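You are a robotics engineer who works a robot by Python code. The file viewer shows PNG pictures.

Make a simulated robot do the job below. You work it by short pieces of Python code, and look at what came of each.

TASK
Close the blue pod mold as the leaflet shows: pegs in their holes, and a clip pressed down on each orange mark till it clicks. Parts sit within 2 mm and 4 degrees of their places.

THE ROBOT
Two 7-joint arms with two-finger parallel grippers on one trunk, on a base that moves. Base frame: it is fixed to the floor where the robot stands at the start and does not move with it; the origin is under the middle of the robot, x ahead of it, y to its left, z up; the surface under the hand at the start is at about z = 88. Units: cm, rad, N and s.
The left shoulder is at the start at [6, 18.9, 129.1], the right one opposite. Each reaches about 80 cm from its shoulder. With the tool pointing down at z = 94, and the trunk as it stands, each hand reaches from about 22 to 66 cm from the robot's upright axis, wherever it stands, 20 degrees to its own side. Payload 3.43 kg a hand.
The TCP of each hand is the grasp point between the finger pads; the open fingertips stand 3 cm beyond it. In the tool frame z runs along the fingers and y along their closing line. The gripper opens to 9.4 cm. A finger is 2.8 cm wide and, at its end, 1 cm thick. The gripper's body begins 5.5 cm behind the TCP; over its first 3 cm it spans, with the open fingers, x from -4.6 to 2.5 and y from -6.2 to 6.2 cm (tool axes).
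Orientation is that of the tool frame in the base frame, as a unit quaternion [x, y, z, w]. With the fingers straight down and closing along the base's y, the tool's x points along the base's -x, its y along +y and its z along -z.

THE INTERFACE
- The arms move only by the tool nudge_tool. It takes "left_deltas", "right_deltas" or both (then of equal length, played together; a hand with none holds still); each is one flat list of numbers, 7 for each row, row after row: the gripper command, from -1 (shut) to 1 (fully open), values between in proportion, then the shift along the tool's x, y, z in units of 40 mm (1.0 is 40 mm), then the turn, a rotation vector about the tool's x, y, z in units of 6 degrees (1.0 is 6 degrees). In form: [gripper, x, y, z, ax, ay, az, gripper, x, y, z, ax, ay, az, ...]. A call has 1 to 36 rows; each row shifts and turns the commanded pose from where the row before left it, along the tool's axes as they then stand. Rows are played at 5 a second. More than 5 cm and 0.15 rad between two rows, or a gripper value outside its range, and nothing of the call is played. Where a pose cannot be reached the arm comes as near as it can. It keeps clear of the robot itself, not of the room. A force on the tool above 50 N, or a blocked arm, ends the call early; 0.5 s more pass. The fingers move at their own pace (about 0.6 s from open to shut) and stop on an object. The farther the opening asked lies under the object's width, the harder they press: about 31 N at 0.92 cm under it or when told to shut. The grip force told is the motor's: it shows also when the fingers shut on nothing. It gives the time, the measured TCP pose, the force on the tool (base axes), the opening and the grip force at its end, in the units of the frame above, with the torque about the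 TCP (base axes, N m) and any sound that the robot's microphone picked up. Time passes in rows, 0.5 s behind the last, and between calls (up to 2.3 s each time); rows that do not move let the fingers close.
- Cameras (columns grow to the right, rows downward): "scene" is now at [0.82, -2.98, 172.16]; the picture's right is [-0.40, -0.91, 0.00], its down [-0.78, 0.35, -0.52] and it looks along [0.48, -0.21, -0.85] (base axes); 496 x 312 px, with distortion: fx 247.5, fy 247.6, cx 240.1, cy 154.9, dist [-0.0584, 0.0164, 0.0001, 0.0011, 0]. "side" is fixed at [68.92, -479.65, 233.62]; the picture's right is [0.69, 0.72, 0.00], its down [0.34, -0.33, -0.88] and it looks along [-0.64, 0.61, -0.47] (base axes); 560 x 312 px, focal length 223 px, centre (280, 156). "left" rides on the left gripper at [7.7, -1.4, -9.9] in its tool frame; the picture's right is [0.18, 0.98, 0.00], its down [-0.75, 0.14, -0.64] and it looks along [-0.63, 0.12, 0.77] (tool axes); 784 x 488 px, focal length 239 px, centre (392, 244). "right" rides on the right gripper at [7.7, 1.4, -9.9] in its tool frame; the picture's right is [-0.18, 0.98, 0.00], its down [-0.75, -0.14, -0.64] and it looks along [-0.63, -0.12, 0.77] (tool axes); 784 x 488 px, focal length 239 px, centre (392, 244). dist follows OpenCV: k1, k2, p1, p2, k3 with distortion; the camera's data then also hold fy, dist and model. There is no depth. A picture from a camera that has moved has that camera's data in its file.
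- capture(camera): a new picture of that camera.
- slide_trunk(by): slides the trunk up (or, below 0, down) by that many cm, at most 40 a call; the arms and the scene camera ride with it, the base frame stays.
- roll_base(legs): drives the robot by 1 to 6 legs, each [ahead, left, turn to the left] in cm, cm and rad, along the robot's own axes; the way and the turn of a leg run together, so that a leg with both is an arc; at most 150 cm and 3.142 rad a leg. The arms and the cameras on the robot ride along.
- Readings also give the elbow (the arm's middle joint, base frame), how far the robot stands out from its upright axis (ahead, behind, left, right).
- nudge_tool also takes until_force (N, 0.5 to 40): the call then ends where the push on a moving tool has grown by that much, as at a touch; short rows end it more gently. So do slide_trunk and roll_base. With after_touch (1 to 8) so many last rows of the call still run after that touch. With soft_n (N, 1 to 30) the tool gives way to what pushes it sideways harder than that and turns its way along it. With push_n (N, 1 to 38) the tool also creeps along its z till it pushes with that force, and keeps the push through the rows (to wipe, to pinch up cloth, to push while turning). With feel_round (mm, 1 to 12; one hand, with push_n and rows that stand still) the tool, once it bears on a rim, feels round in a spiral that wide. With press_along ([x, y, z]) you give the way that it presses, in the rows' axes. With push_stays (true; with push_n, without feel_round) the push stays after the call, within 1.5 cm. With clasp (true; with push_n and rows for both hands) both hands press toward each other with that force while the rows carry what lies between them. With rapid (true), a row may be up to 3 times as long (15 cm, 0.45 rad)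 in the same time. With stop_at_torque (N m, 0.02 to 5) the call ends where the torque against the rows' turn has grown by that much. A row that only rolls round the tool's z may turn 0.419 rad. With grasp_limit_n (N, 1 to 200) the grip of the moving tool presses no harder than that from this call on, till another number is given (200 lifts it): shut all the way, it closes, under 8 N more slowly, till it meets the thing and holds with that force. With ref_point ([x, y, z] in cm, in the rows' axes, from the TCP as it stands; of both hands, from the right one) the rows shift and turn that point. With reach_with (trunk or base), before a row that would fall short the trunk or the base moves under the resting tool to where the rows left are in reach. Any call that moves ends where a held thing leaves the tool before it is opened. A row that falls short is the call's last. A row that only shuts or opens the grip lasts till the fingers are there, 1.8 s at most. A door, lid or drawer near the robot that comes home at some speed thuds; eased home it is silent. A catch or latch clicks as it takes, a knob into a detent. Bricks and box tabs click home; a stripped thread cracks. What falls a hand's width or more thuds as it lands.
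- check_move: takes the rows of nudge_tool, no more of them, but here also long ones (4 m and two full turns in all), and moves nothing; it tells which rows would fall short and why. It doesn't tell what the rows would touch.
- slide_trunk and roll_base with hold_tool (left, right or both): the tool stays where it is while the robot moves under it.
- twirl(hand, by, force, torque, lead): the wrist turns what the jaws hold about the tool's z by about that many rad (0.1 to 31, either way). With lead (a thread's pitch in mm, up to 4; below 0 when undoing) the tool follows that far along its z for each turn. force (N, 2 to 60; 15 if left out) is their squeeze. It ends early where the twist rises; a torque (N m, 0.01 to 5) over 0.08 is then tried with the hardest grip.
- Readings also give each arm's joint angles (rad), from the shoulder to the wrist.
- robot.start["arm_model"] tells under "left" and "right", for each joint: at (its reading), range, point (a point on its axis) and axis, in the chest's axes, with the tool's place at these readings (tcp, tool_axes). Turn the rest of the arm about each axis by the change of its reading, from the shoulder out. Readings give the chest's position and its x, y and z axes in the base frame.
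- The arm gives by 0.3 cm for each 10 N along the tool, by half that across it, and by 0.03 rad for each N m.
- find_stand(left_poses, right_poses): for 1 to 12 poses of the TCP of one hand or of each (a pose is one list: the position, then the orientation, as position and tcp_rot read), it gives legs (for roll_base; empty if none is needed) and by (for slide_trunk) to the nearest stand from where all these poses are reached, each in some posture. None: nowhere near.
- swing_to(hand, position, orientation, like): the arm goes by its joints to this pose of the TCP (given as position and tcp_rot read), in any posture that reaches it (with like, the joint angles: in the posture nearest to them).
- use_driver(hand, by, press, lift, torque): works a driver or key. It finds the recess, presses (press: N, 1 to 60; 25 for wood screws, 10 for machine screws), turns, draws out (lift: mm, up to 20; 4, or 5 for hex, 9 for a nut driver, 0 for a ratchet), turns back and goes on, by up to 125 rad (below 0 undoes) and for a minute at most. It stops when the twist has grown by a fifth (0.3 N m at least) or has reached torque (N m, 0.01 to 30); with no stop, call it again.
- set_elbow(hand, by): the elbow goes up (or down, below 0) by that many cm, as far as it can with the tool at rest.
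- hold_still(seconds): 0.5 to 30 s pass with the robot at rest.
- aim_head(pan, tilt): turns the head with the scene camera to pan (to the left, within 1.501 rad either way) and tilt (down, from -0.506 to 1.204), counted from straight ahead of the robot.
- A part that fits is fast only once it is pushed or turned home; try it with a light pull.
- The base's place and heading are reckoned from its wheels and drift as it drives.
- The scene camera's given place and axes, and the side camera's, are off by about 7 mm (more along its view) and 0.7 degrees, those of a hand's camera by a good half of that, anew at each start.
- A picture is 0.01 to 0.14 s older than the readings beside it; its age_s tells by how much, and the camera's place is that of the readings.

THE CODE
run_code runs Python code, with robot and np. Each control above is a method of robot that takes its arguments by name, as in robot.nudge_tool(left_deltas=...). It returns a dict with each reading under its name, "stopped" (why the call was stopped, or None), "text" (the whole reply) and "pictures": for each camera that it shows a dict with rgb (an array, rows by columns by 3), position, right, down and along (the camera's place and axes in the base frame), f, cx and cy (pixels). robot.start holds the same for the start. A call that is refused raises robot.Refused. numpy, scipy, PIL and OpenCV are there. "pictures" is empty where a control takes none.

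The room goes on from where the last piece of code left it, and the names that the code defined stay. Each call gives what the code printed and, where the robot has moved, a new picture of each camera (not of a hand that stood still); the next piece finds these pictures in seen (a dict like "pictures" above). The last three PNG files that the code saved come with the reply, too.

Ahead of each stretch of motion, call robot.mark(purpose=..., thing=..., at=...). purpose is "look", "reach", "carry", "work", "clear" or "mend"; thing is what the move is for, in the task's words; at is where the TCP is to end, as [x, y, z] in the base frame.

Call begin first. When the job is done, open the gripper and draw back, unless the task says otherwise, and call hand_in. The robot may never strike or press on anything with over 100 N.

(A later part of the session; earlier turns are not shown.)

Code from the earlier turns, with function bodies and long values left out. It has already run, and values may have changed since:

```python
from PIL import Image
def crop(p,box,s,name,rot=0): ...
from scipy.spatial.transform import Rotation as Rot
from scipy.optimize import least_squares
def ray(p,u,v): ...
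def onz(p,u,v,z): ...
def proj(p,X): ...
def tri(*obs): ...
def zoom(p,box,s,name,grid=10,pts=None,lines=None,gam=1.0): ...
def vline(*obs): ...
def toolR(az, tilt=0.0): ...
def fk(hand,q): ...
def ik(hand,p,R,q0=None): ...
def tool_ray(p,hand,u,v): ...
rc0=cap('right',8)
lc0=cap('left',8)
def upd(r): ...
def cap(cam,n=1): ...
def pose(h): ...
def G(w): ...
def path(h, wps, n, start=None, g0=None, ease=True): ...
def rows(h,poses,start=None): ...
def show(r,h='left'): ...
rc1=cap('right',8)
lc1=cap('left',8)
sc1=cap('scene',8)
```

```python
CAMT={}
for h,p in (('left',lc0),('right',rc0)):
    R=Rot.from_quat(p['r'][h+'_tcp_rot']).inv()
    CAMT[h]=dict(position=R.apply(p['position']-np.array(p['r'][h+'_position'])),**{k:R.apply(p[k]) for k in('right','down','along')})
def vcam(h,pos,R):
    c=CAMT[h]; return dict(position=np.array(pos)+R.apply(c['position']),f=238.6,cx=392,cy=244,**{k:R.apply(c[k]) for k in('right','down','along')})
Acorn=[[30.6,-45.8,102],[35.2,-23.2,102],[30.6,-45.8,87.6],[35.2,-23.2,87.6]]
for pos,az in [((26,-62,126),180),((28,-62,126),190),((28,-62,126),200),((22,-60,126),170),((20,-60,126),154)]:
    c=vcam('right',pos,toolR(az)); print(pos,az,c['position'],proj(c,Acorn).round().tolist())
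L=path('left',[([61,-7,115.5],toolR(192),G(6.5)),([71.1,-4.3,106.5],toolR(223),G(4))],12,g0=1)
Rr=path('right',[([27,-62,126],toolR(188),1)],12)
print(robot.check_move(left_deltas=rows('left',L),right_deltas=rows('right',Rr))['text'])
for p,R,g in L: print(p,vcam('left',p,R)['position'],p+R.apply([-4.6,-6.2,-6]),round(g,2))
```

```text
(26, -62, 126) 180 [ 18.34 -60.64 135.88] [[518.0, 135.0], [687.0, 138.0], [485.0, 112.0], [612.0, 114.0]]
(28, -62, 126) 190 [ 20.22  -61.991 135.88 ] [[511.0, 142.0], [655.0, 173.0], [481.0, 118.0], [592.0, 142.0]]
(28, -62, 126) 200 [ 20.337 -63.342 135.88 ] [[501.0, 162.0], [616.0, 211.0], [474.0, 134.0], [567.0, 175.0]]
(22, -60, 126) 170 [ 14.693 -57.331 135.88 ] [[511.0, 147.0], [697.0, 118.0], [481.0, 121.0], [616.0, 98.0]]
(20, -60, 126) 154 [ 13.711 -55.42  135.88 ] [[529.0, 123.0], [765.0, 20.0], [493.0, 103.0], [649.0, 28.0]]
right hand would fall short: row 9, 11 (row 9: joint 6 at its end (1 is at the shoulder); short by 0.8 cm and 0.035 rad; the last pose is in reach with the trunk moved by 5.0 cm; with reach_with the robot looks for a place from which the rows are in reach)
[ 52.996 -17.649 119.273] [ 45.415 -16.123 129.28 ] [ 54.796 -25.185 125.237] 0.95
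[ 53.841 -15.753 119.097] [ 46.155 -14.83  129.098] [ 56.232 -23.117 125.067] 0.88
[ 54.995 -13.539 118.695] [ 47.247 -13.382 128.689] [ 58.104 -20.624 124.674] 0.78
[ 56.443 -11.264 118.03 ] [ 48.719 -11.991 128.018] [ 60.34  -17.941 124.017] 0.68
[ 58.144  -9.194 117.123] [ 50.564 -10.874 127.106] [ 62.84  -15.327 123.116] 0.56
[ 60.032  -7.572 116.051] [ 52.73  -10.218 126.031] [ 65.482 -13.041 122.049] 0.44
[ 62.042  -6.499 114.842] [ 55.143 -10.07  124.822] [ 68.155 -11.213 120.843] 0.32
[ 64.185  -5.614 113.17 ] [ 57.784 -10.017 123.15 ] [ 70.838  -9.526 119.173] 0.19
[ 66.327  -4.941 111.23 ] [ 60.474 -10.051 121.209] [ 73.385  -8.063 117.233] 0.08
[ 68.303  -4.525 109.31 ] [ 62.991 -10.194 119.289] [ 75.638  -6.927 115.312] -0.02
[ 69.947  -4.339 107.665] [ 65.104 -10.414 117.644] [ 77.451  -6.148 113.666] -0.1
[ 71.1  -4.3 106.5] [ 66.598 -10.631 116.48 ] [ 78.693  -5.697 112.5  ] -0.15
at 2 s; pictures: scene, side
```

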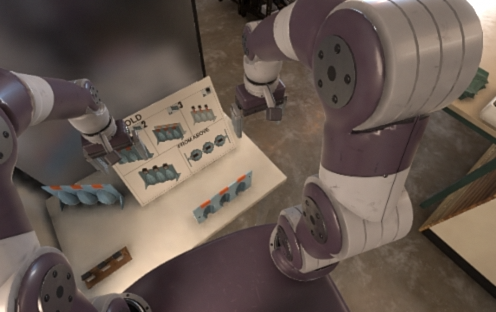

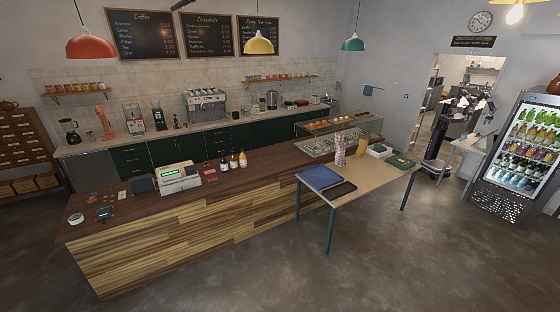

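```python
Rr=path('right',[([27,-62,121],toolR(188),1)],12)
print(proj(vcam('right',[27,-62,121],toolR(188)),Acorn))
t=robot.check_move(left_deltas=rows('left',L),right_deltas=rows('right',Rr))['text']; print(t)
if 'would fall short' not in t:
    robot.mark(purpose="reach",thing="pod mold half with the pegs",at=[71.1,-4.3,106.5])
    r=upd(robot.nudge_tool(left_deltas=rows('left',L),right_deltas=rows('right',Rr))); show(r)
    lc2=cap('left',8); rc2=cap('right',8)
    zoom(lc2,(300,70,500,300),5,'a.png',gam=.8)
```

```text
[[527.095 158.949]
 [691.1   185.893]
 [489.753 127.516]
 [612.918 149.113]]
every row is in reach
clock: 5.9
left_position: [70.89, -4.11, 106.66]
left_tcp_rot: [-0.367, 0.93, -0.001, 0.0]
left_wrist_force: [-0.5, 1.2, 0.0]
left_wrist_torque: [0.0, 0.03, -0.01]
left_opening: 4.0
left_gripper_force: 0.0
left_joint angles: [0.288, 0.836, 0.243, 1.29, 0.003, 0.771, 0.918]
left_elbow: [49.55, -0.31, 144.18]
right_position: [26.99, -61.75, 121.09]
right_tcp_rot: [-0.069, 0.998, 0.0, 0.002]
right_wrist_force: [0.1, 1.0, -0.1]
right_wrist_torque: [-0.05, 0.01, 0.02]
right_opening: 9.42
right_gripper_force: 0.1
right_joint angles: [0.536, 0.264, 0.269, 1.731, 0.002, 0.876, -1.138]
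right_elbow: [14.3, -42.31, 156.51]
left joints allow a turn about the tool's z of: [3.84, -2.094]
right joints allow a turn about the tool's z of: [4.014, -1.745]
trunk travel left (down, up): [-86.3, 12.7]
robot x, y, heading: [8.84, -10.26, -0.457]
stands out: [58.4, 26.2, 37.6, 44.4]
chest position: [9.14, -10.12, 129.17]
chest axes: [[0.8967, -0.4427, -0.0017], [0.4427, 0.8967, 0.0001], [0.0015, -0.0008, 1.0]]
head pan, tilt: [-0.417, 1.023]
at 6 s; pictures: scene, right, left, side, a.png
```

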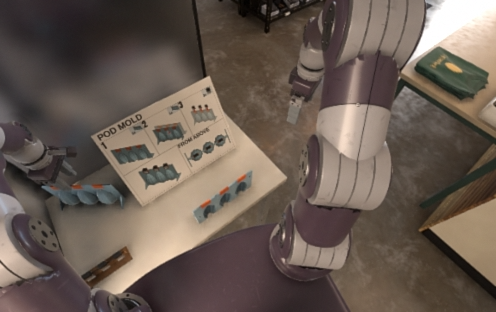

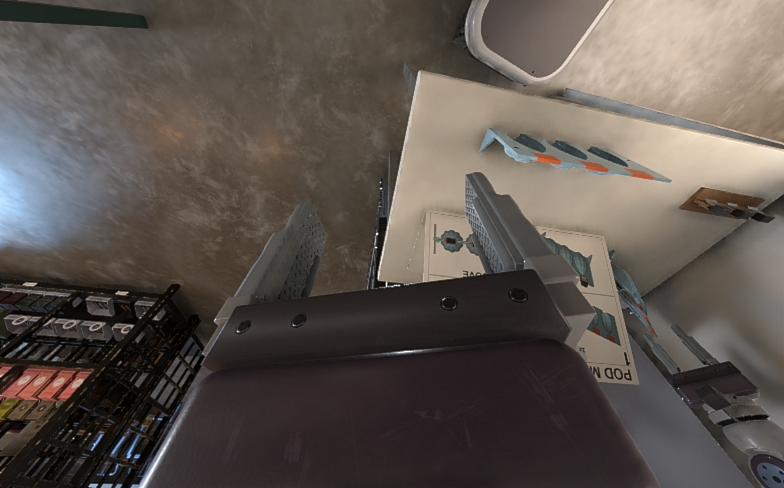

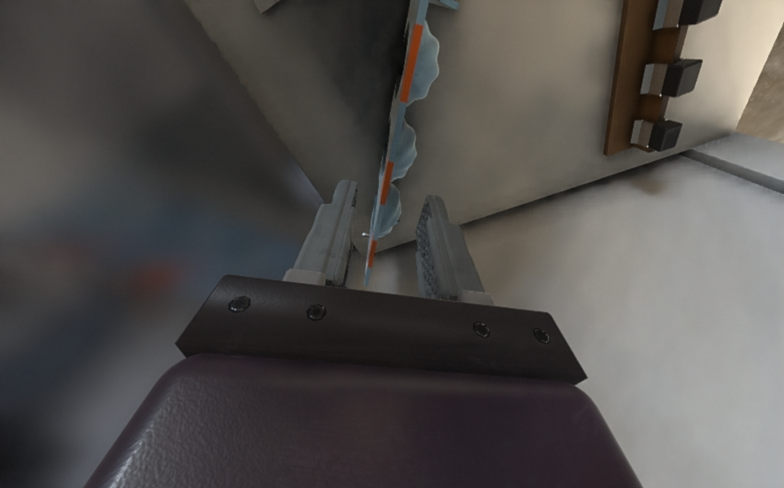

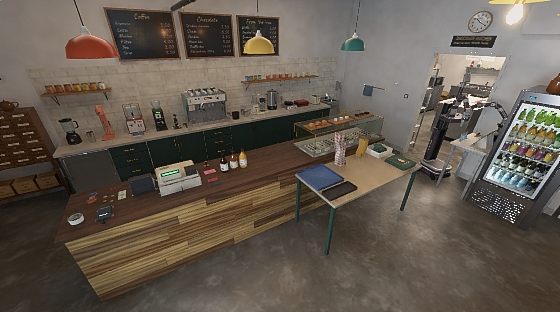

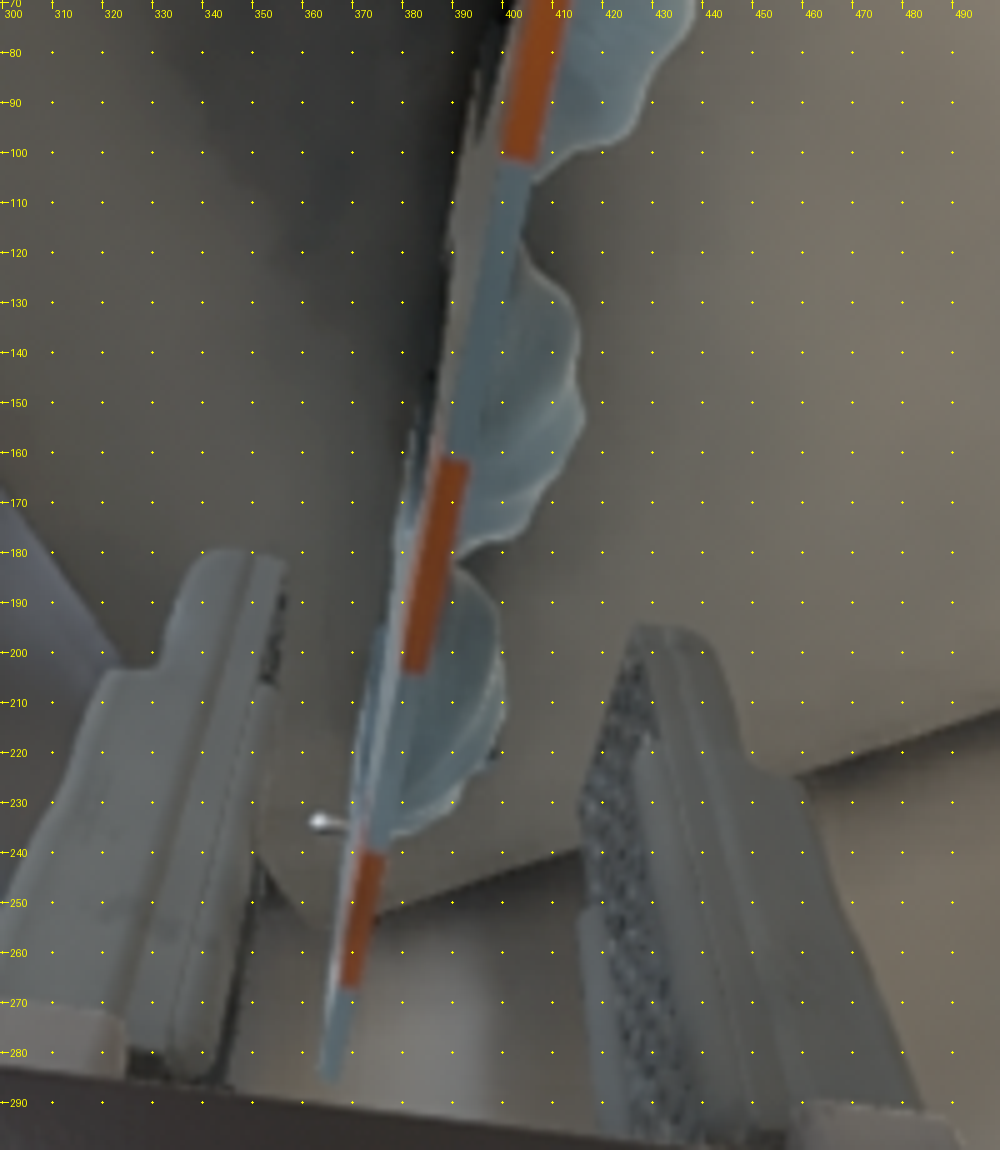

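```python
def multi(items,name,s=10,grid=5,gam=.8,cols=4):
    ims=[]
    for it in items:
        p,(u,v),h=it[:3]
        zoom(p,(int(u-h),int(v-h),int(u+h),int(v+h)),s,'/tmp/t.bmp',grid=grid,gam=gam,pts=it[3] if len(it)>3 else None); ims.append(Image.open('/tmp/t.bmp').copy())
    w=max(i.width for i in ims)+4; h=max(i.height for i in ims)+4
    M=Image.new('RGB',(w*min(cols,len(ims)),h*(-(-len(ims)//cols))))
    for k,i in enumerate(ims): M.paste(i,((k%cols)*w,(k//cols)*h))
    M.save(name)
multi([(lc0,(305,190),30),(lc0,(468,220),30),(lc2,(350,200),30),(lc2,(425,213),30)],'a.png',s=10,grid=10,cols=2)
zoom(lc2,(595,0,735,165),7,'b.png',gam=.7)
zoom(lc1,(495,0,665,50),9,'c.png',gam=.7)
```

```text
at 6 s; pictures: a.png, b.png, c.png
```

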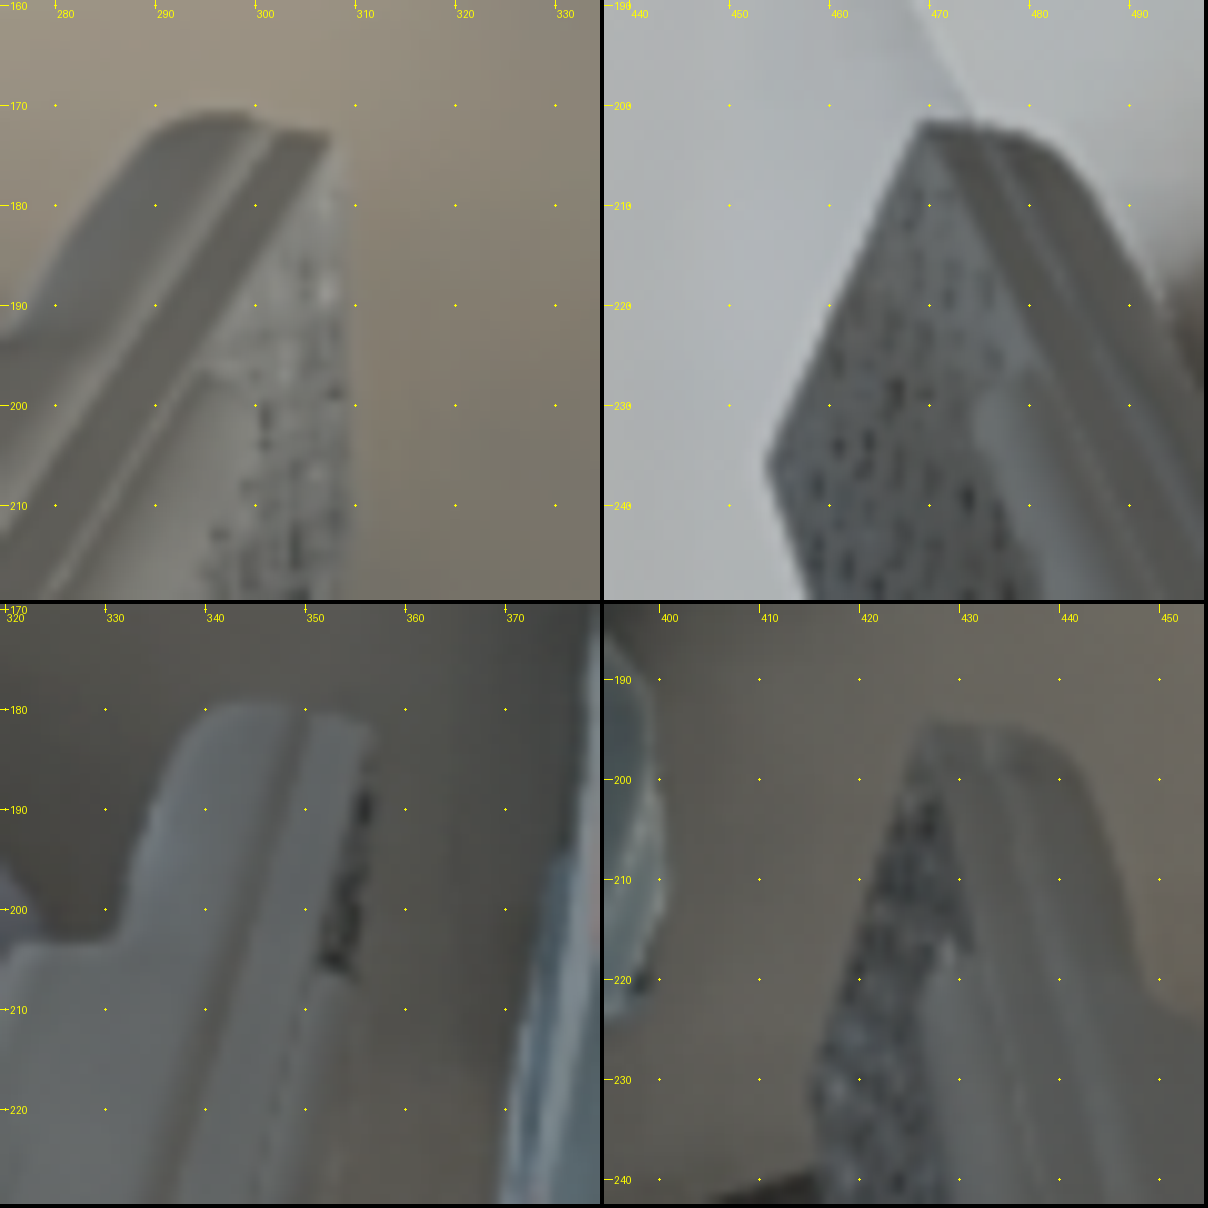

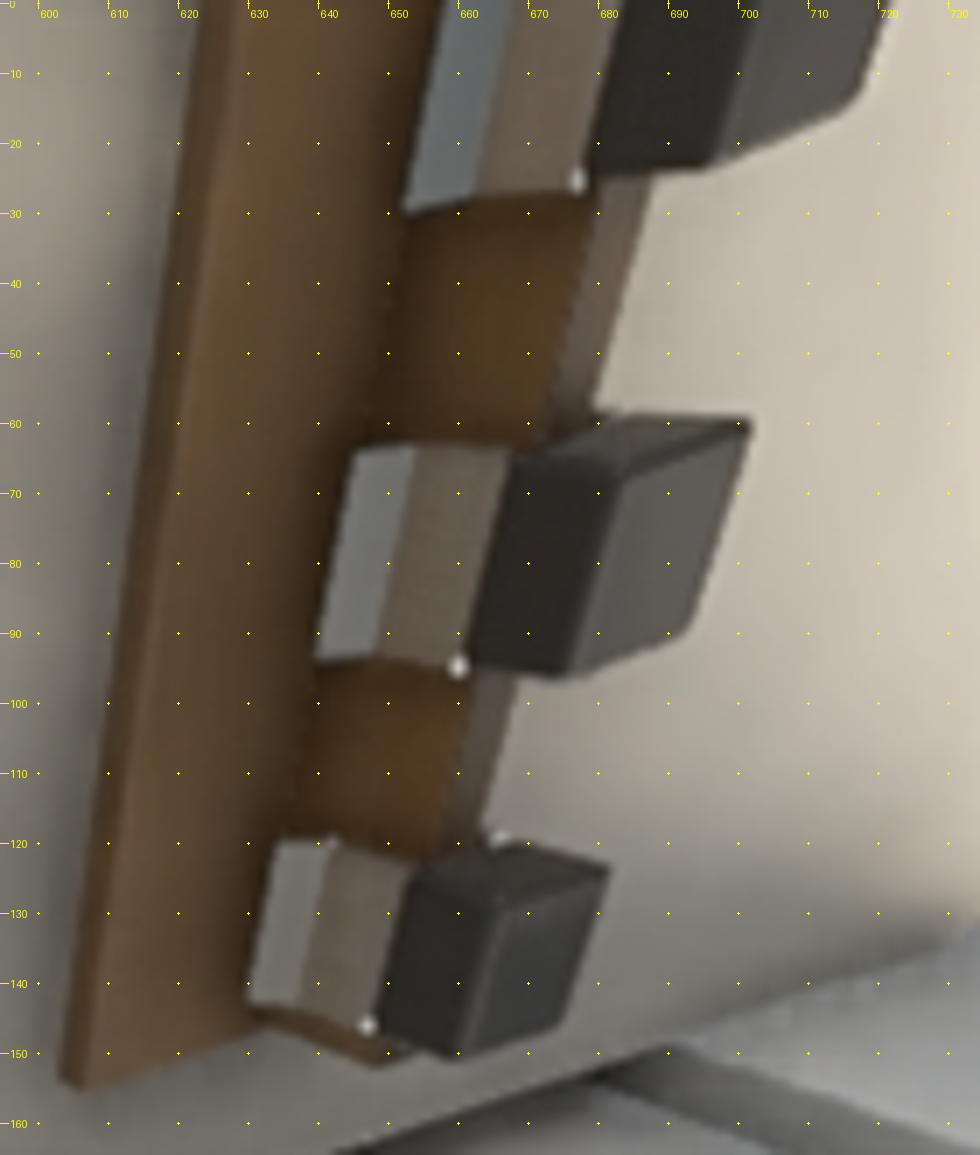

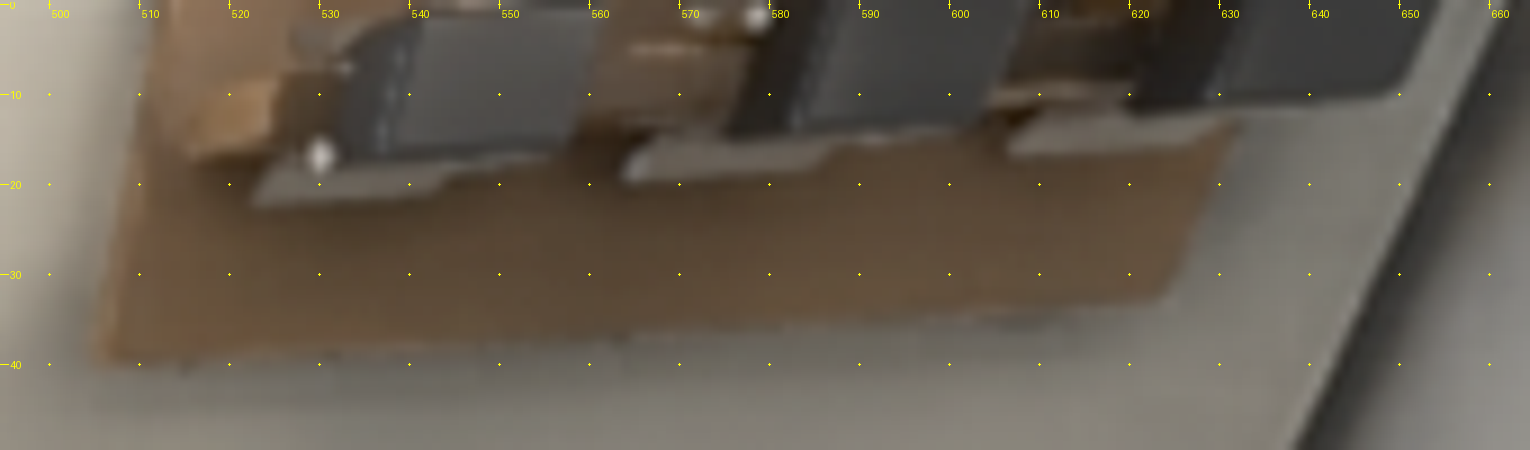

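```python
def corr(p,h,c,base=None):
    # camera with mount correction c (shift, rotvec in tool axes)
    C=CAMT[h]; Mt=np.stack([C['right'],C['down'],C['along']],1); Mw=np.stack([p['right'],p['down'],p['along']],1)
    R=Mw@Mt.T
    M=R@Rot.from_rotvec(c[3:]).as_matrix()@Mt; o=np.array(p['position'])+R@c[:3]
    if base is not None:
        Q=Rot.from_rotvec([0,0,base[2]]).as_matrix(); M=Q@M; o=Q@o+[base[0],base[1],0]
    q=dict(p); q.update(position=o,right=M[:,0],down=M[:,1],along=M[:,2]); return q
TC={h:vcam(h,[0,0,0],Rot.identity()) for h in('left','right')}
PAR=dict(cl=(np.zeros(6),[.3,.3,.3,.006,.006,.006]),cr=(np.zeros(6),[.3,.3,.3,.006,.006,.006]),b0=(np.zeros(3),[.3,.3,.01]),
  fin=([1.4,3.0,0],[.08,.05,.05]),zt=([87.7],[1]),mold=([11.6,12.2,.4,7.0,1.7],[1,1,.1,1,.5]),A=([33,-34.5,79],[5,5,10]),B=([71.2,-4.3,43],[5,5,10]),
  rack=([47.5,5.6,77.8,7.5,2.5,.4],[5,5,10,1,1,.2]),clip=([1.1,.8,4.8,-5,0,5],[.5,.5,1,1,1,1]))
def loc(po,u,w,z):
    a=np.radians(po[2]); return np.array([po[0]+u*np.cos(a)+w*np.sin(a),po[1]+u*np.sin(a)-w*np.cos(a),z])
# half coordinates: u along (to the left), w=0 parting plane, A at w>0, B at w<0
def hp(name,kind,k=0,e=0,w=.5,top=1):
    def f(x):
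        Lh,H,t,pi,mh=x['mold']; u=k*Lh if kind=='end' else k*pi+e*mh
        return loc(x[name],u,(1 if name[0]=='A' else -1)*w*t,x['zt'][0]+H*top)
    return f
rk=lambda a,b:(lambda x:loc(x['rack'],a*x['rack'][3],b*x['rack'][4],x['zt'][0]+x['rack'][5]))
ck=lambda k,a,b:(lambda x:loc(x['rack'],x['clip'][3+k]+a*x['clip'][0],b*x['clip'][1],x['zt'][0]+x['clip'][2]))
ft=lambda sx,sy,op:(lambda x:np.array([sx*x['fin'][0],sy*(op/2+x['fin'][2]),x['fin'][1]]))
OBS=[]
def ob(p,h,f,u,v,s=.6,pre=False): OBS.append((p,h,f,u,v,s,pre))
for a in [(ft(1,-1,9.41),308.5,173),(ft(1,1,9.41),468.7,201.6),(ft(-1,1,9.41),453.4,236),(ft(1,-1,4),357,181.7),(ft(1,1,4),426.2,194),(ft(-1,1,4),414.6,231)]: ob(TC['left'],'left',*a,s=.5)
ob(TC['right'],'right',ft(1,1,9.42),464.7,174.3)
for a in [(hp('B','m',-1,1),403.2,101.7),(hp('B','m',0,-1),390.5,161.3),(hp('B','m',0,1),382.2,204),(hp('B','m',1,-1),374.5,240),(hp('B','m',1,1),369.3,267),(hp('B','end',1),365.5,285.8),
          (rk(1,1),606,155.3),(ck(1,-1,1),683,68),(ck(1,-1,-1),702.3,59.5),(ck(1,1,-1),693.2,90),(ck(1,1,1),675.3,97.3),(ck(2,-1,-1),682,123.3),(ck(2,1,-1),674.7,146),(ck(2,1,1),659.3,151.5),(ck(0,1,1),696,23.8),(ck(0,1,-1),717.3,13.8)]: ob(lc2,'left',*a)
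for a in [(hp('B','m',0,-1),507,228.3),(hp('B','m',0,1),522.5,237),(hp('B','m',1,-1),536.7,246.8),(hp('B','m',1,1),550.3,255),(hp('B','end',1),561,261.5),(hp('B','end',-1,0,0,0),442.5,162.5,1.2),(rk(-1,1),506,40),(rk(1,1),623.7,33),
          (ck(0,1,1),558,16.2),(ck(1,1,1),603.3,13.5),(ck(2,1,1),650,10.2)]: ob(lc1,'left',*a)
for a in [(hp('B','m',-1,-1),709,161.7),(hp('B','m',-1,1),727,165.7),(hp('B','m',0,-1),745.2,170),(hp('B','m',0,1),762.7,174),(hp('B','m',1,-1),780,177.7),
          (hp('A','end',-1),393.2,124),(hp('A','end',1),578.3,28.5),(hp('A','end',-1,0,0,0),392.5,104.3,1),(hp('A','end',1,0,0,0),529.5,31,1),(hp('A','m',-1,-1),411.8,114),(hp('A','m',-1,1),435.7,101.8),(hp('A','m',0,-1),462.8,87.7),(hp('A','m',0,1),490,74.3),(hp('A','m',1,-1),520.7,58.3),(hp('A','m',1,1),551.5,42.5)]: ob(rc1,'right',*a)
for a in [(hp('A','end',-1),222.8,124.3),(hp('A','end',1),389,126.3),(hp('A','end',-1,0,0,0),259,105.7,1),(hp('A','end',1,0,0,0),389,106.5,1),(hp('A','m',-1,0),255.5,125.3),(hp('A','m',0,0),306,125.8),(hp('A','m',1,0),356.2,126.3),
          (rk(-1,-1),511.9,130.8),(rk(1,-1),590.3,133),(rk(-1,1),503.8,156.3),(rk(1,1),577.3,158.3),(ck(0,0,0),530.3,152.3,1),(ck(1,0,0),557.5,152.7,1),(ck(2,0,0),584.7,153.2,1)]: ob(rc0,'right',*a,pre=True)
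for a in [(rk(-1,-1),308,99.5),(rk(1,-1),399.3,140.5),(rk(-1,1),302.2,132),(rk(1,1),388.5,167.3),(ck(0,0,0),313.5,131.3,1),(ck(1,0,0),347.5,145.3,1),(ck(2,0,0),379,158.3,1)]: ob(lc0,'left',*a,pre=True)
def solve(verbose=True):
    ks=list(PAR); x0=np.concatenate([np.array(PAR[k][0],float) for k in ks]); sg=np.concatenate([np.array(PAR[k][1],float) for k in ks])
    def un(v):
        d={};i=0
        for k in ks: n=len(PAR[k][0]); d[k]=v[i:i+n]; i+=n
        return d
    def res(v):
        x=un(v); o=[]; cache={}
        for p,h,f,u,vv,s,pre in OBS:
            if id(p) not in cache: cache[id(p)]=corr(p,h,x['cl' if h=='left' else 'cr'],x['b0'] if pre else None)
            o.append((proj(cache[id(p)],f(x))[0]-[u,vv])/s)
        return np.r_[np.concatenate(o),(v-x0)/sg]
    s=least_squares(res,x0,x_scale=sg,loss='soft_l1'); sd=un(np.sqrt(np.diag(np.linalg.inv(s.jac.T@s.jac)))); x=un(s.x)
    e=s.fun[:2*len(OBS)].reshape(-1,2)
    if verbose:
        for k in ks: print(k,x[k],'+-',sd[k])
        print('rms',np.sqrt((e**2).mean()),[(OBS[i][3:5],e[i]) for i in range(len(e)) if np.abs(e[i]).max()>2])
    return x
X=solve()
```

```text
cl [ 0.096  0.349  0.261  0.002 -0.005 -0.007] +- [0.075 0.03  0.095 0.001 0.002 0.002]
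cr [ 0.083  0.413 -0.057  0.    -0.004  0.006] +- [0.09  0.044 0.125 0.002 0.003 0.002]
b0 [ 0.123 -0.129 -0.004] +- [0.087 0.118 0.002]
fin [1.369 2.997 0.044] +- [0.026 0.049 0.024]
zt [87.94] +- [0.213]
mold [11.484 12.368  0.415  6.981  1.694] +- [0.05  0.168 0.087 0.035 0.018]
A [ 33.121 -34.251  78.159] +- [0.093 0.073 0.19 ]
B [71.04  -4.497 42.284] +- [0.06  0.067 0.221]
rack [47.812  5.593 77.376  7.435  2.413  0.324] +- [0.055 0.065 0.213 0.037 0.031 0.168]
clip [ 1.091  0.616  4.677 -4.961  0.03   4.988] +- [0.02  0.014 0.178 0.064 0.055 0.058]
rms 0.44424691033051317 []
at 6 s; pictures: none, as the robot has not moved
```

```python
def CL(p): return corr(p,'left',X['cl'])
def CR(p): return corr(p,'right',X['cr'])
def inv_loc(po,Pw):
    a=np.radians(po[2]); d=np.array(Pw)[:2]-np.array(po[:2]); return np.array([d@[np.cos(a),np.sin(a)],d@[np.sin(a),-np.cos(a)],Pw[2]])
def onw(p,u,v,po,w):
    o,d=ray(p,u,v); a=inv_loc(po,o); b=inv_loc(po,o+d); return a+(b-a)*(w-a[1])/(b-a)[1]
print('mark bottom',onw(CL(lc1),505,219.5,X['B'],-.4),'pod tip',onw(CL(lc1),511,223,X['B'],-.4))
print('holes',onw(CR(rc1),400,113.3,X['A'],0),onw(CR(rc1),538,34,X['A'],0))
gp=loc(X['B'],0,-.2,101.6); gR=toolR(180+X['B'][2]); print(gp)
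robot.mark(purpose="reach",thing="pod mold half with the pegs",at=[float(a) for a in gp])
r=upd(robot.nudge_tool(left_deltas=rows('left',path('left',[(gp,gR,G(2.2))],5,g0=G(4))))); show(r)
lc3=cap('left',8)
zoom(lc3,(320,90,480,300),5,'a.png',gam=.8,pts=proj(CL(lc3),[hp('B','m',k,e)(X) for k in(-1,0,1) for e in(-1,1)]))
```

```text
mark bottom [-1.312 -0.4   98.139] pod tip [ 0.191 -0.4   97.93 ]
holes [-10.282   0.     97.375] [10.34  0.   93.28]
[ 70.906  -4.349 101.6  ]
clock: 7.3
left_position: [70.98, -4.36, 101.56]
left_tcp_rot: [-0.363, 0.932, 0.001, 0.001]
left_wrist_force: [-0.1, -0.8, -0.6]
left_wrist_torque: [0.02, 0.0, 0.01]
left_opening: 2.19
left_gripper_force: 0.2
left_joint angles: [0.284, 0.942, 0.269, 1.236, -0.003, 0.691, 0.918]
left_elbow: [51.31, -0.92, 140.62]
right_position: [27.01, -61.76, 121.08]
right_tcp_rot: [-0.069, 0.998, 0.0, 0.001]
right_wrist_force: [-0.3, -1.2, 0.8]
right_wrist_torque: [0.0, -0.01, -0.04]
right_opening: 9.42
right_gripper_force: 0.2
right_joint angles: [0.536, 0.264, 0.269, 1.731, 0.002, 0.876, -1.138]
right_elbow: [14.3, -42.31, 156.51]
left joints allow a turn about the tool's z of: [3.84, -2.094]
trunk travel left (down, up): [-86.3, 12.7]
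robot x, y, heading: [8.84, -10.26, -0.457]
stands out: [58.6, 26.2, 37.5, 44.4]
chest position: [9.16, -10.13, 129.17]
chest axes: [[0.8967, -0.4427, -0.0019], [0.4427, 0.8967, 0.0001], [0.0017, -0.0009, 1.0]]
head pan, tilt: [-0.417, 1.023]
at 7 s; pictures: scene, left, side, a.png
```

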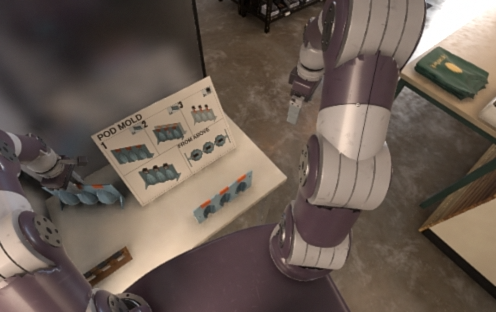

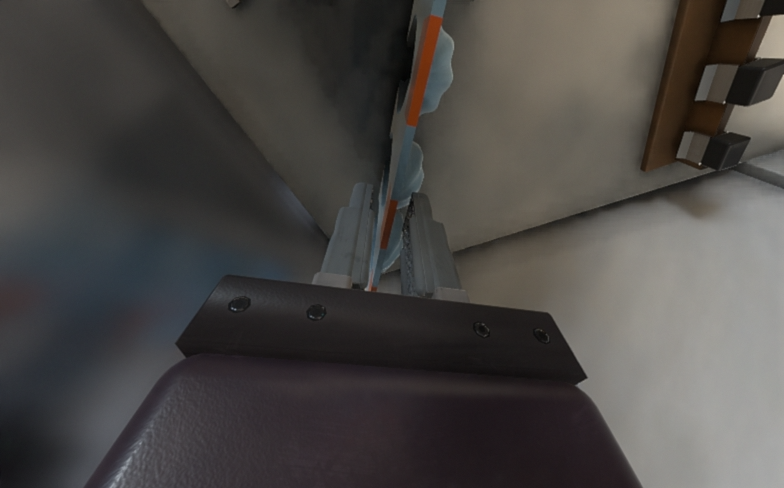

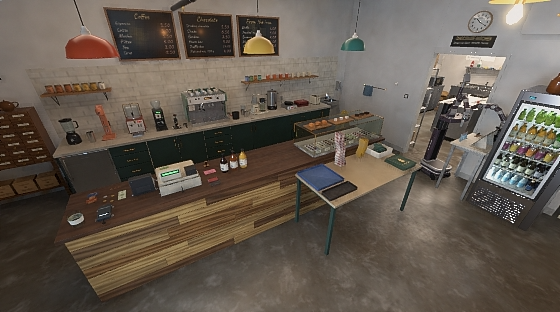

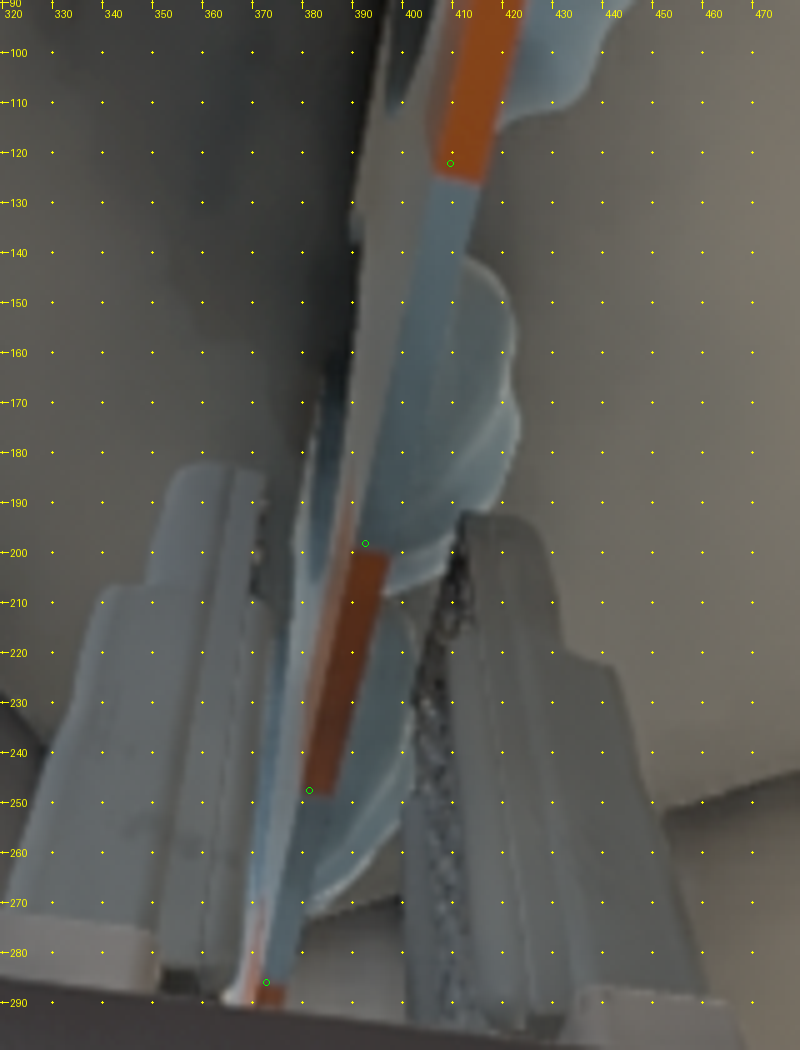

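```python
for a in [(hp('B','m',-1,1),411.2,125.3),(hp('B','m',0,-1),394,199.8),(hp('B','m',0,1),382.8,248.3),(hp('B','m',1,-1),374,286.5),(ft(1,-1,2.19),373,184.2),(ft(1,1,2.19),411.3,191.5)]:
    ob(lc3 if a[2] not in(184.2,191.5) else TC['left'],'left',*a)
X=solve()
robot.mark(purpose="reach",thing="pod mold half with the pegs",at=[float(a) for a in gp])
r=upd(robot.nudge_tool(left_deltas=[-1,0,0,0,0,0,0]))
def show(r):
    print({k:r.get(k) for k in('stopped','clock','left_position','left_tcp_rot','left_wrist_force','left_wrist_torque','left_opening','left_gripper_force')})
    known=('clock','left_','right_','trunk','robot x','stands','chest','head','left joints','right joints')
    print([l for l in r['text'].split('\n') if not l.startswith(known) or 'mean' in l])
show(r)
lc4=cap('left',8)
zoom(lc4,(330,0,480,300),4,'a.png',gam=.8,pts=proj(CL(lc4),[hp('B','m',k,e)(X) for k in(-1,0,1) for e in(-1,1)]))
zoom(lc3,(630,0,784,180),6,'b.png',gam=.7,pts=proj(CL(lc3),[ck(k,a,b)(X) for k in(0,1,2) for a in(-1,1) for b in(-1,1)]+[rk(1,1)(X)]))
```

```text
cl [ 0.119  0.314  0.273  0.001 -0.007 -0.009] +- [0.066 0.026 0.09  0.001 0.002 0.002]
cr [ 0.091  0.404 -0.025 -0.001 -0.006  0.005] +- [0.086 0.043 0.122 0.002 0.003 0.002]
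b0 [ 0.087 -0.212 -0.004] +- [0.086 0.114 0.002]
fin [1.369 2.995 0.045] +- [0.026 0.05  0.02 ]
zt [88.027] +- [0.205]
mold [11.452 12.361  0.403  6.95   1.691] +- [0.045 0.175 0.086 0.032 0.018]
A [ 33.157 -34.264  78.246] +- [0.092 0.074 0.189]
B [71.007 -4.465 42.307] +- [0.058 0.067 0.207]
rack [47.822  5.565 77.52   7.428  2.416  0.291] +- [0.052 0.061 0.209 0.036 0.031 0.176]
clip [ 1.091  0.615  4.628 -4.962  0.025  4.981] +- [0.02  0.014 0.182 0.063 0.055 0.058]
rms 0.5591534637864309 [((411.2, 125.3), array([-0.487, -2.645]))]
{'stopped': None, 'clock': 7.9, 'left_position': [70.95, -4.41, 101.58], 'left_tcp_rot': [-0.362, 0.932, 0.002, 0.001], 'left_wrist_force': [0.2, 0.0, 0.4], 'left_wrist_torque': [-0.03, -0.04, 0.0], 'left_opening': 0.33, 'left_gripper_force': 31.2}
['left_mean force: [0.02, -0.03, -0.05]', 'right_mean force: [0.25, -0.17, -0.29]']
at 8 s; pictures: scene, left, side, a.png, b.png
```

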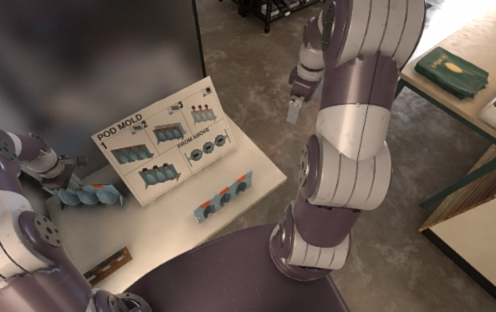

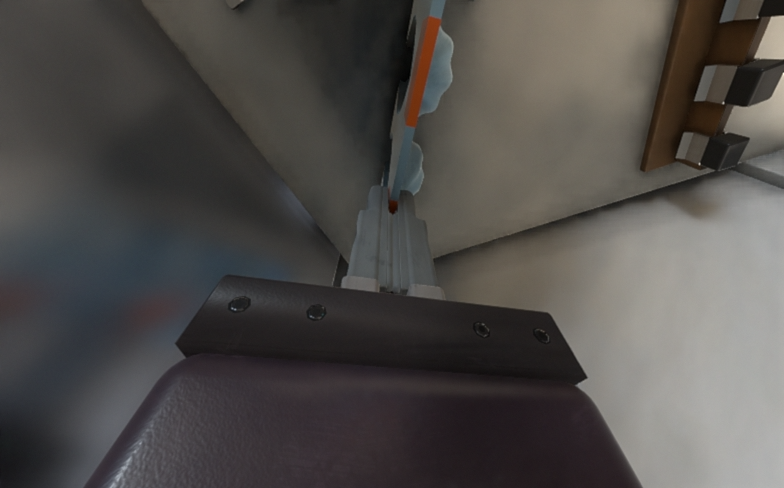

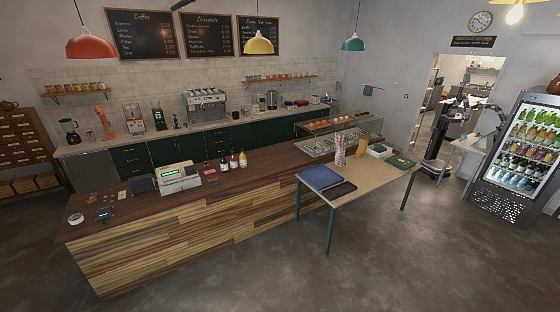

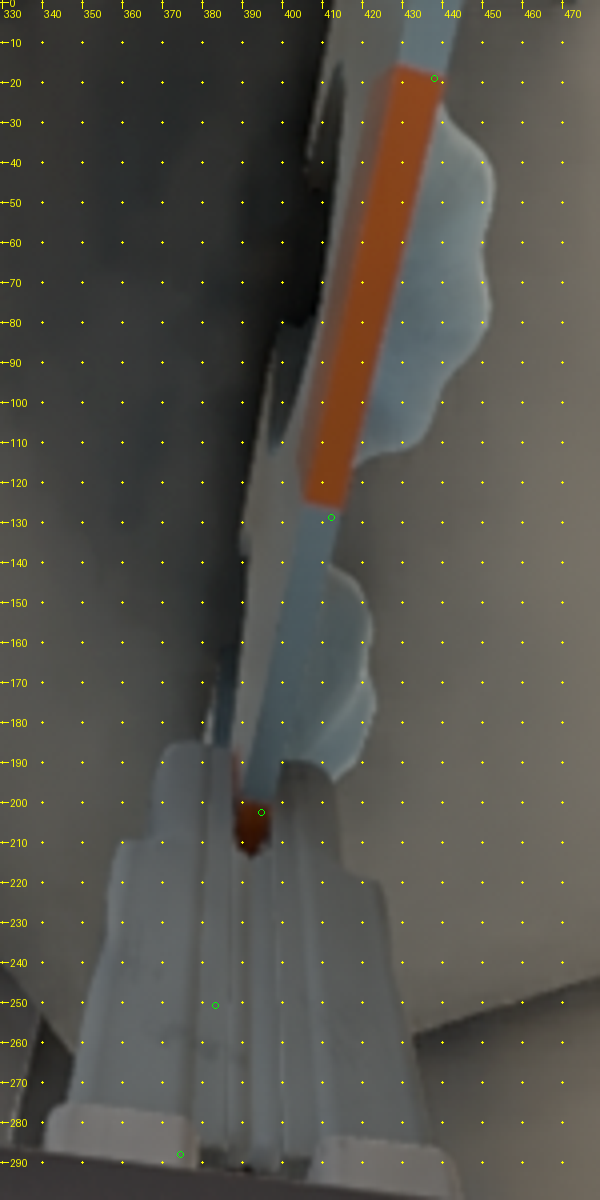

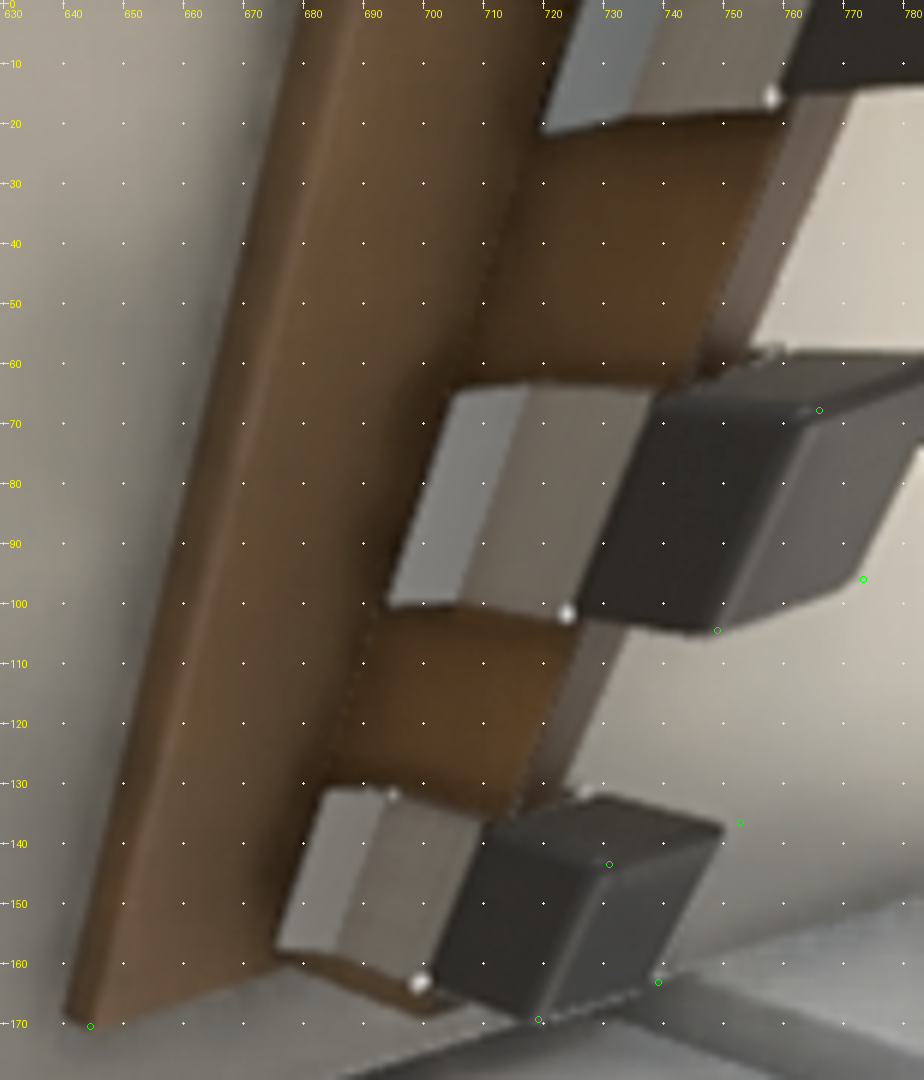

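```python
def onu(p,u,v,po,uu):
    o,d=ray(p,u,v); a=inv_loc(po,o); b=inv_loc(po,o+d); return a+(b-a)*(uu-a[0])/(b-a)[0]
print('pod ridge',[onu(CR(rc1),*q,X['B'],-6.95)[1:] for q in [(666,129.3),(672,129),(683,128.7),(690,130.5),(698,135.5),(704,143),(706.5,151)]])
print('foot',onu(CR(rc1),648,113.5,X['B'],-11.45),onu(CR(rc1),648,140,X['B'],-11.45))
print('pegs',onu(CR(rc1),674.5,160.3,X['B'],-10.3),onu(CL(lc2),361.3,233.5,X['B'],10.3))
ZG=101.57
A=X['A'].copy(); RA=toolR(180+A[2])
wps=[([70.4,-4.1,106],gR,-1),([63,-4.5,114],toolR(228),-1),([45,-20,118.5],toolR(246),-1),(loc(A,0,-3.6,116),RA,-1),(loc(A,0,-2.7,102.6),RA,-1)]
L=path('left',wps,30)
for p,R,g in L: print(inv_loc(A,p),[inv_loc(A,p+R.apply([s*11.5,-.2,13.6])) for s in(1,-1)])
t=robot.check_move(left_deltas=rows('left',L))['text']; print(t)
```

```text
pod ridge [array([-2.31 , 89.122]), array([-2.604, 90.05 ]), array([-3.081, 91.689]), array([-3.113, 92.93 ]), array([-2.784, 94.649]), array([-2.095, 96.335]), array([-1.235, 97.602])]
foot [-11.45   -3.905  88.071] [-11.45   -0.352  91.798]
pegs [-10.3     1.016  97.363] [10.3    1.083 93.439]
[ 37.028  30.85  102.768] [array([27.634, 24.266, 89.143]), array([46.267, 37.75 , 89.193])]
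[ 37.113  30.665 104.195] [array([27.701, 24.074, 90.585]), array([46.321, 37.576, 90.605])]
[ 37.128  30.371 105.752] [array([27.703, 23.779, 92.151]), array([46.319, 37.286, 92.152])]
[ 37.003  29.817 107.41 ] [array([27.553, 23.26 , 93.81 ]), array([46.22 , 36.697, 93.81 ])]
[ 36.717  28.657 109.273] [array([27.173, 22.237, 95.673]), array([46.031, 35.405, 95.672])]
[ 36.281  26.967 111.18 ] [array([26.587, 20.777, 97.58 ]), array([45.753, 33.491, 97.58 ])]
[ 35.74   24.964 112.888] [array([25.865, 19.067, 99.288]), array([45.404, 31.201, 99.288])]
[ 35.171  23.001 114.073] [array([ 25.122,  17.405, 100.473]), array([ 45.019,  28.942, 100.473])]
[ 34.206  21.174 114.93 ] [array([ 23.987,  15.896, 101.33 ]), array([ 44.236,  26.804, 101.33 ])]
[ 32.571  19.357 115.754] [array([ 22.169,  14.451, 102.154]), array([ 42.797,  24.622, 102.154])]
[ 30.354  17.552 116.517] [array([ 19.764,  13.064, 102.917]), array([ 40.782,  22.405, 102.917])]
[ 27.683  15.755 117.193] [array([ 16.912,  11.721, 103.593]), array([ 38.308,  20.161, 103.593])]
[ 24.721  13.957 117.753] [array([ 13.784,  10.398, 104.153]), array([ 35.528,  17.893, 104.153])]
[ 21.656  12.145 118.173] [array([ 10.574,   9.065, 104.573]), array([ 32.624,  15.608, 104.573])]
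[ 18.692  10.306 118.428] [array([  7.491,   7.69 , 104.828]), array([ 29.794,  13.31 , 104.828])]
[ 16.023   8.42  118.499] [array([  4.731,   6.234, 104.899]), array([ 27.232,  10.997, 104.899])]
[ 13.13    6.223 118.416] [array([  1.759,   4.496, 104.816]), array([ 24.434,   8.345, 104.816])]
[  9.912   3.782 118.213] [array([ -1.523,   2.545, 104.613]), array([ 21.297,   5.416, 104.613])]
[  6.732   1.375 117.902] [array([ -4.745,   0.613, 104.302]), array([ 18.174,   2.537, 104.302])]
[  3.914  -0.746 117.497] [array([ -7.582,  -1.097, 103.897]), array([ 15.391,   0.003, 103.897])]
[  1.731  -2.374 117.015] [array([ -9.771,  -2.411, 103.415]), array([ 13.225,  -1.938, 103.415])]
[  0.387  -3.352 116.474] [array([-11.114,  -3.201, 102.874]), array([ 11.886,  -3.103, 102.874])]
[ -0.011  -3.598 115.873] [array([-11.511,  -3.398, 102.273]), array([ 11.489,  -3.398, 102.273])]
[ -0.064  -3.577 114.613] [array([-11.564,  -3.377, 101.013]), array([ 11.436,  -3.377, 101.013])]
[ -0.098  -3.526 112.69 ] [array([-11.598,  -3.326,  99.09 ]), array([11.402, -3.326, 99.09 ])]
[ -0.11   -3.429 110.444] [array([-11.61 ,  -3.229,  96.844]), array([11.39 , -3.229, 96.844])]
[ -0.101  -3.285 108.146] [array([-11.601,  -3.085,  94.546]), array([11.399, -3.085, 94.546])]
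[ -0.076  -3.102 105.992] [array([-11.576,  -2.902,  92.392]), array([11.424, -2.902, 92.392])]
[ -0.04   -2.899 104.116] [array([-11.54 ,  -2.699,  90.516]), array([11.46 , -2.699, 90.516])]
[ -0.   -2.7 102.6] [array([-11.5,  -2.5,  89. ]), array([11.5, -2.5, 89. ])]
every row is in reach
at 8 s; pictures: scene, side
```

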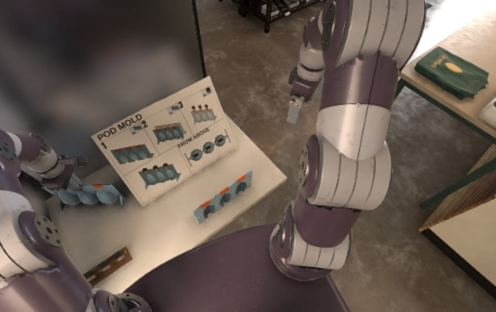

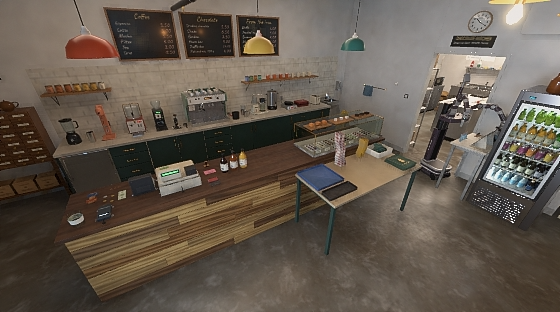

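```python
robot.mark(purpose="carry",thing="pod mold half with the pegs",at=[float(a) for a in loc(A,0,-1.6,ZG)])
r=upd(robot.nudge_tool(left_deltas=rows('left',L))); show(r); print(inv_loc(A,r['left_position']),r['left_joint angles'],r['chest position'])
lc5=cap('left',8); rc5=cap('right',8)
zoom(lc5,(300,0,480,300),4.5,'a.png',gam=.8,pts=proj(CL(lc5),[hp('A','m',k,e)(X) for k in(-1,0,1) for e in(-1,1)]))
zoom(rc5,(465,100,705,200),6,'b.png',gam=.9)
```

```text
{'stopped': 'stopped in row 9 (left hand): the held thing left the tool; the commanded pose is now the measured one', 'clock': 10.3, 'left_position': [61.38, -4.69, 114.69], 'left_tcp_rot': [-0.419, 0.908, -0.003, -0.002], 'left_wrist_force': [0.0, 0.5, 0.6], 'left_wrist_torque': [-0.01, 0.0, -0.01], 'left_opening': 0.01, 'left_gripper_force': 23.8}
['heard: thud', 'stopped in row 9 (left hand): the held thing left the tool; the commanded pose is now the measured one']
[ 34.704  21.607 114.69 ] [0.237, 0.389, 0.33, 1.705, 0.014, 0.714, 1.073] [9.14, -10.13, 129.17]
at 10 s; pictures: scene, left, side, a.png, b.png
```

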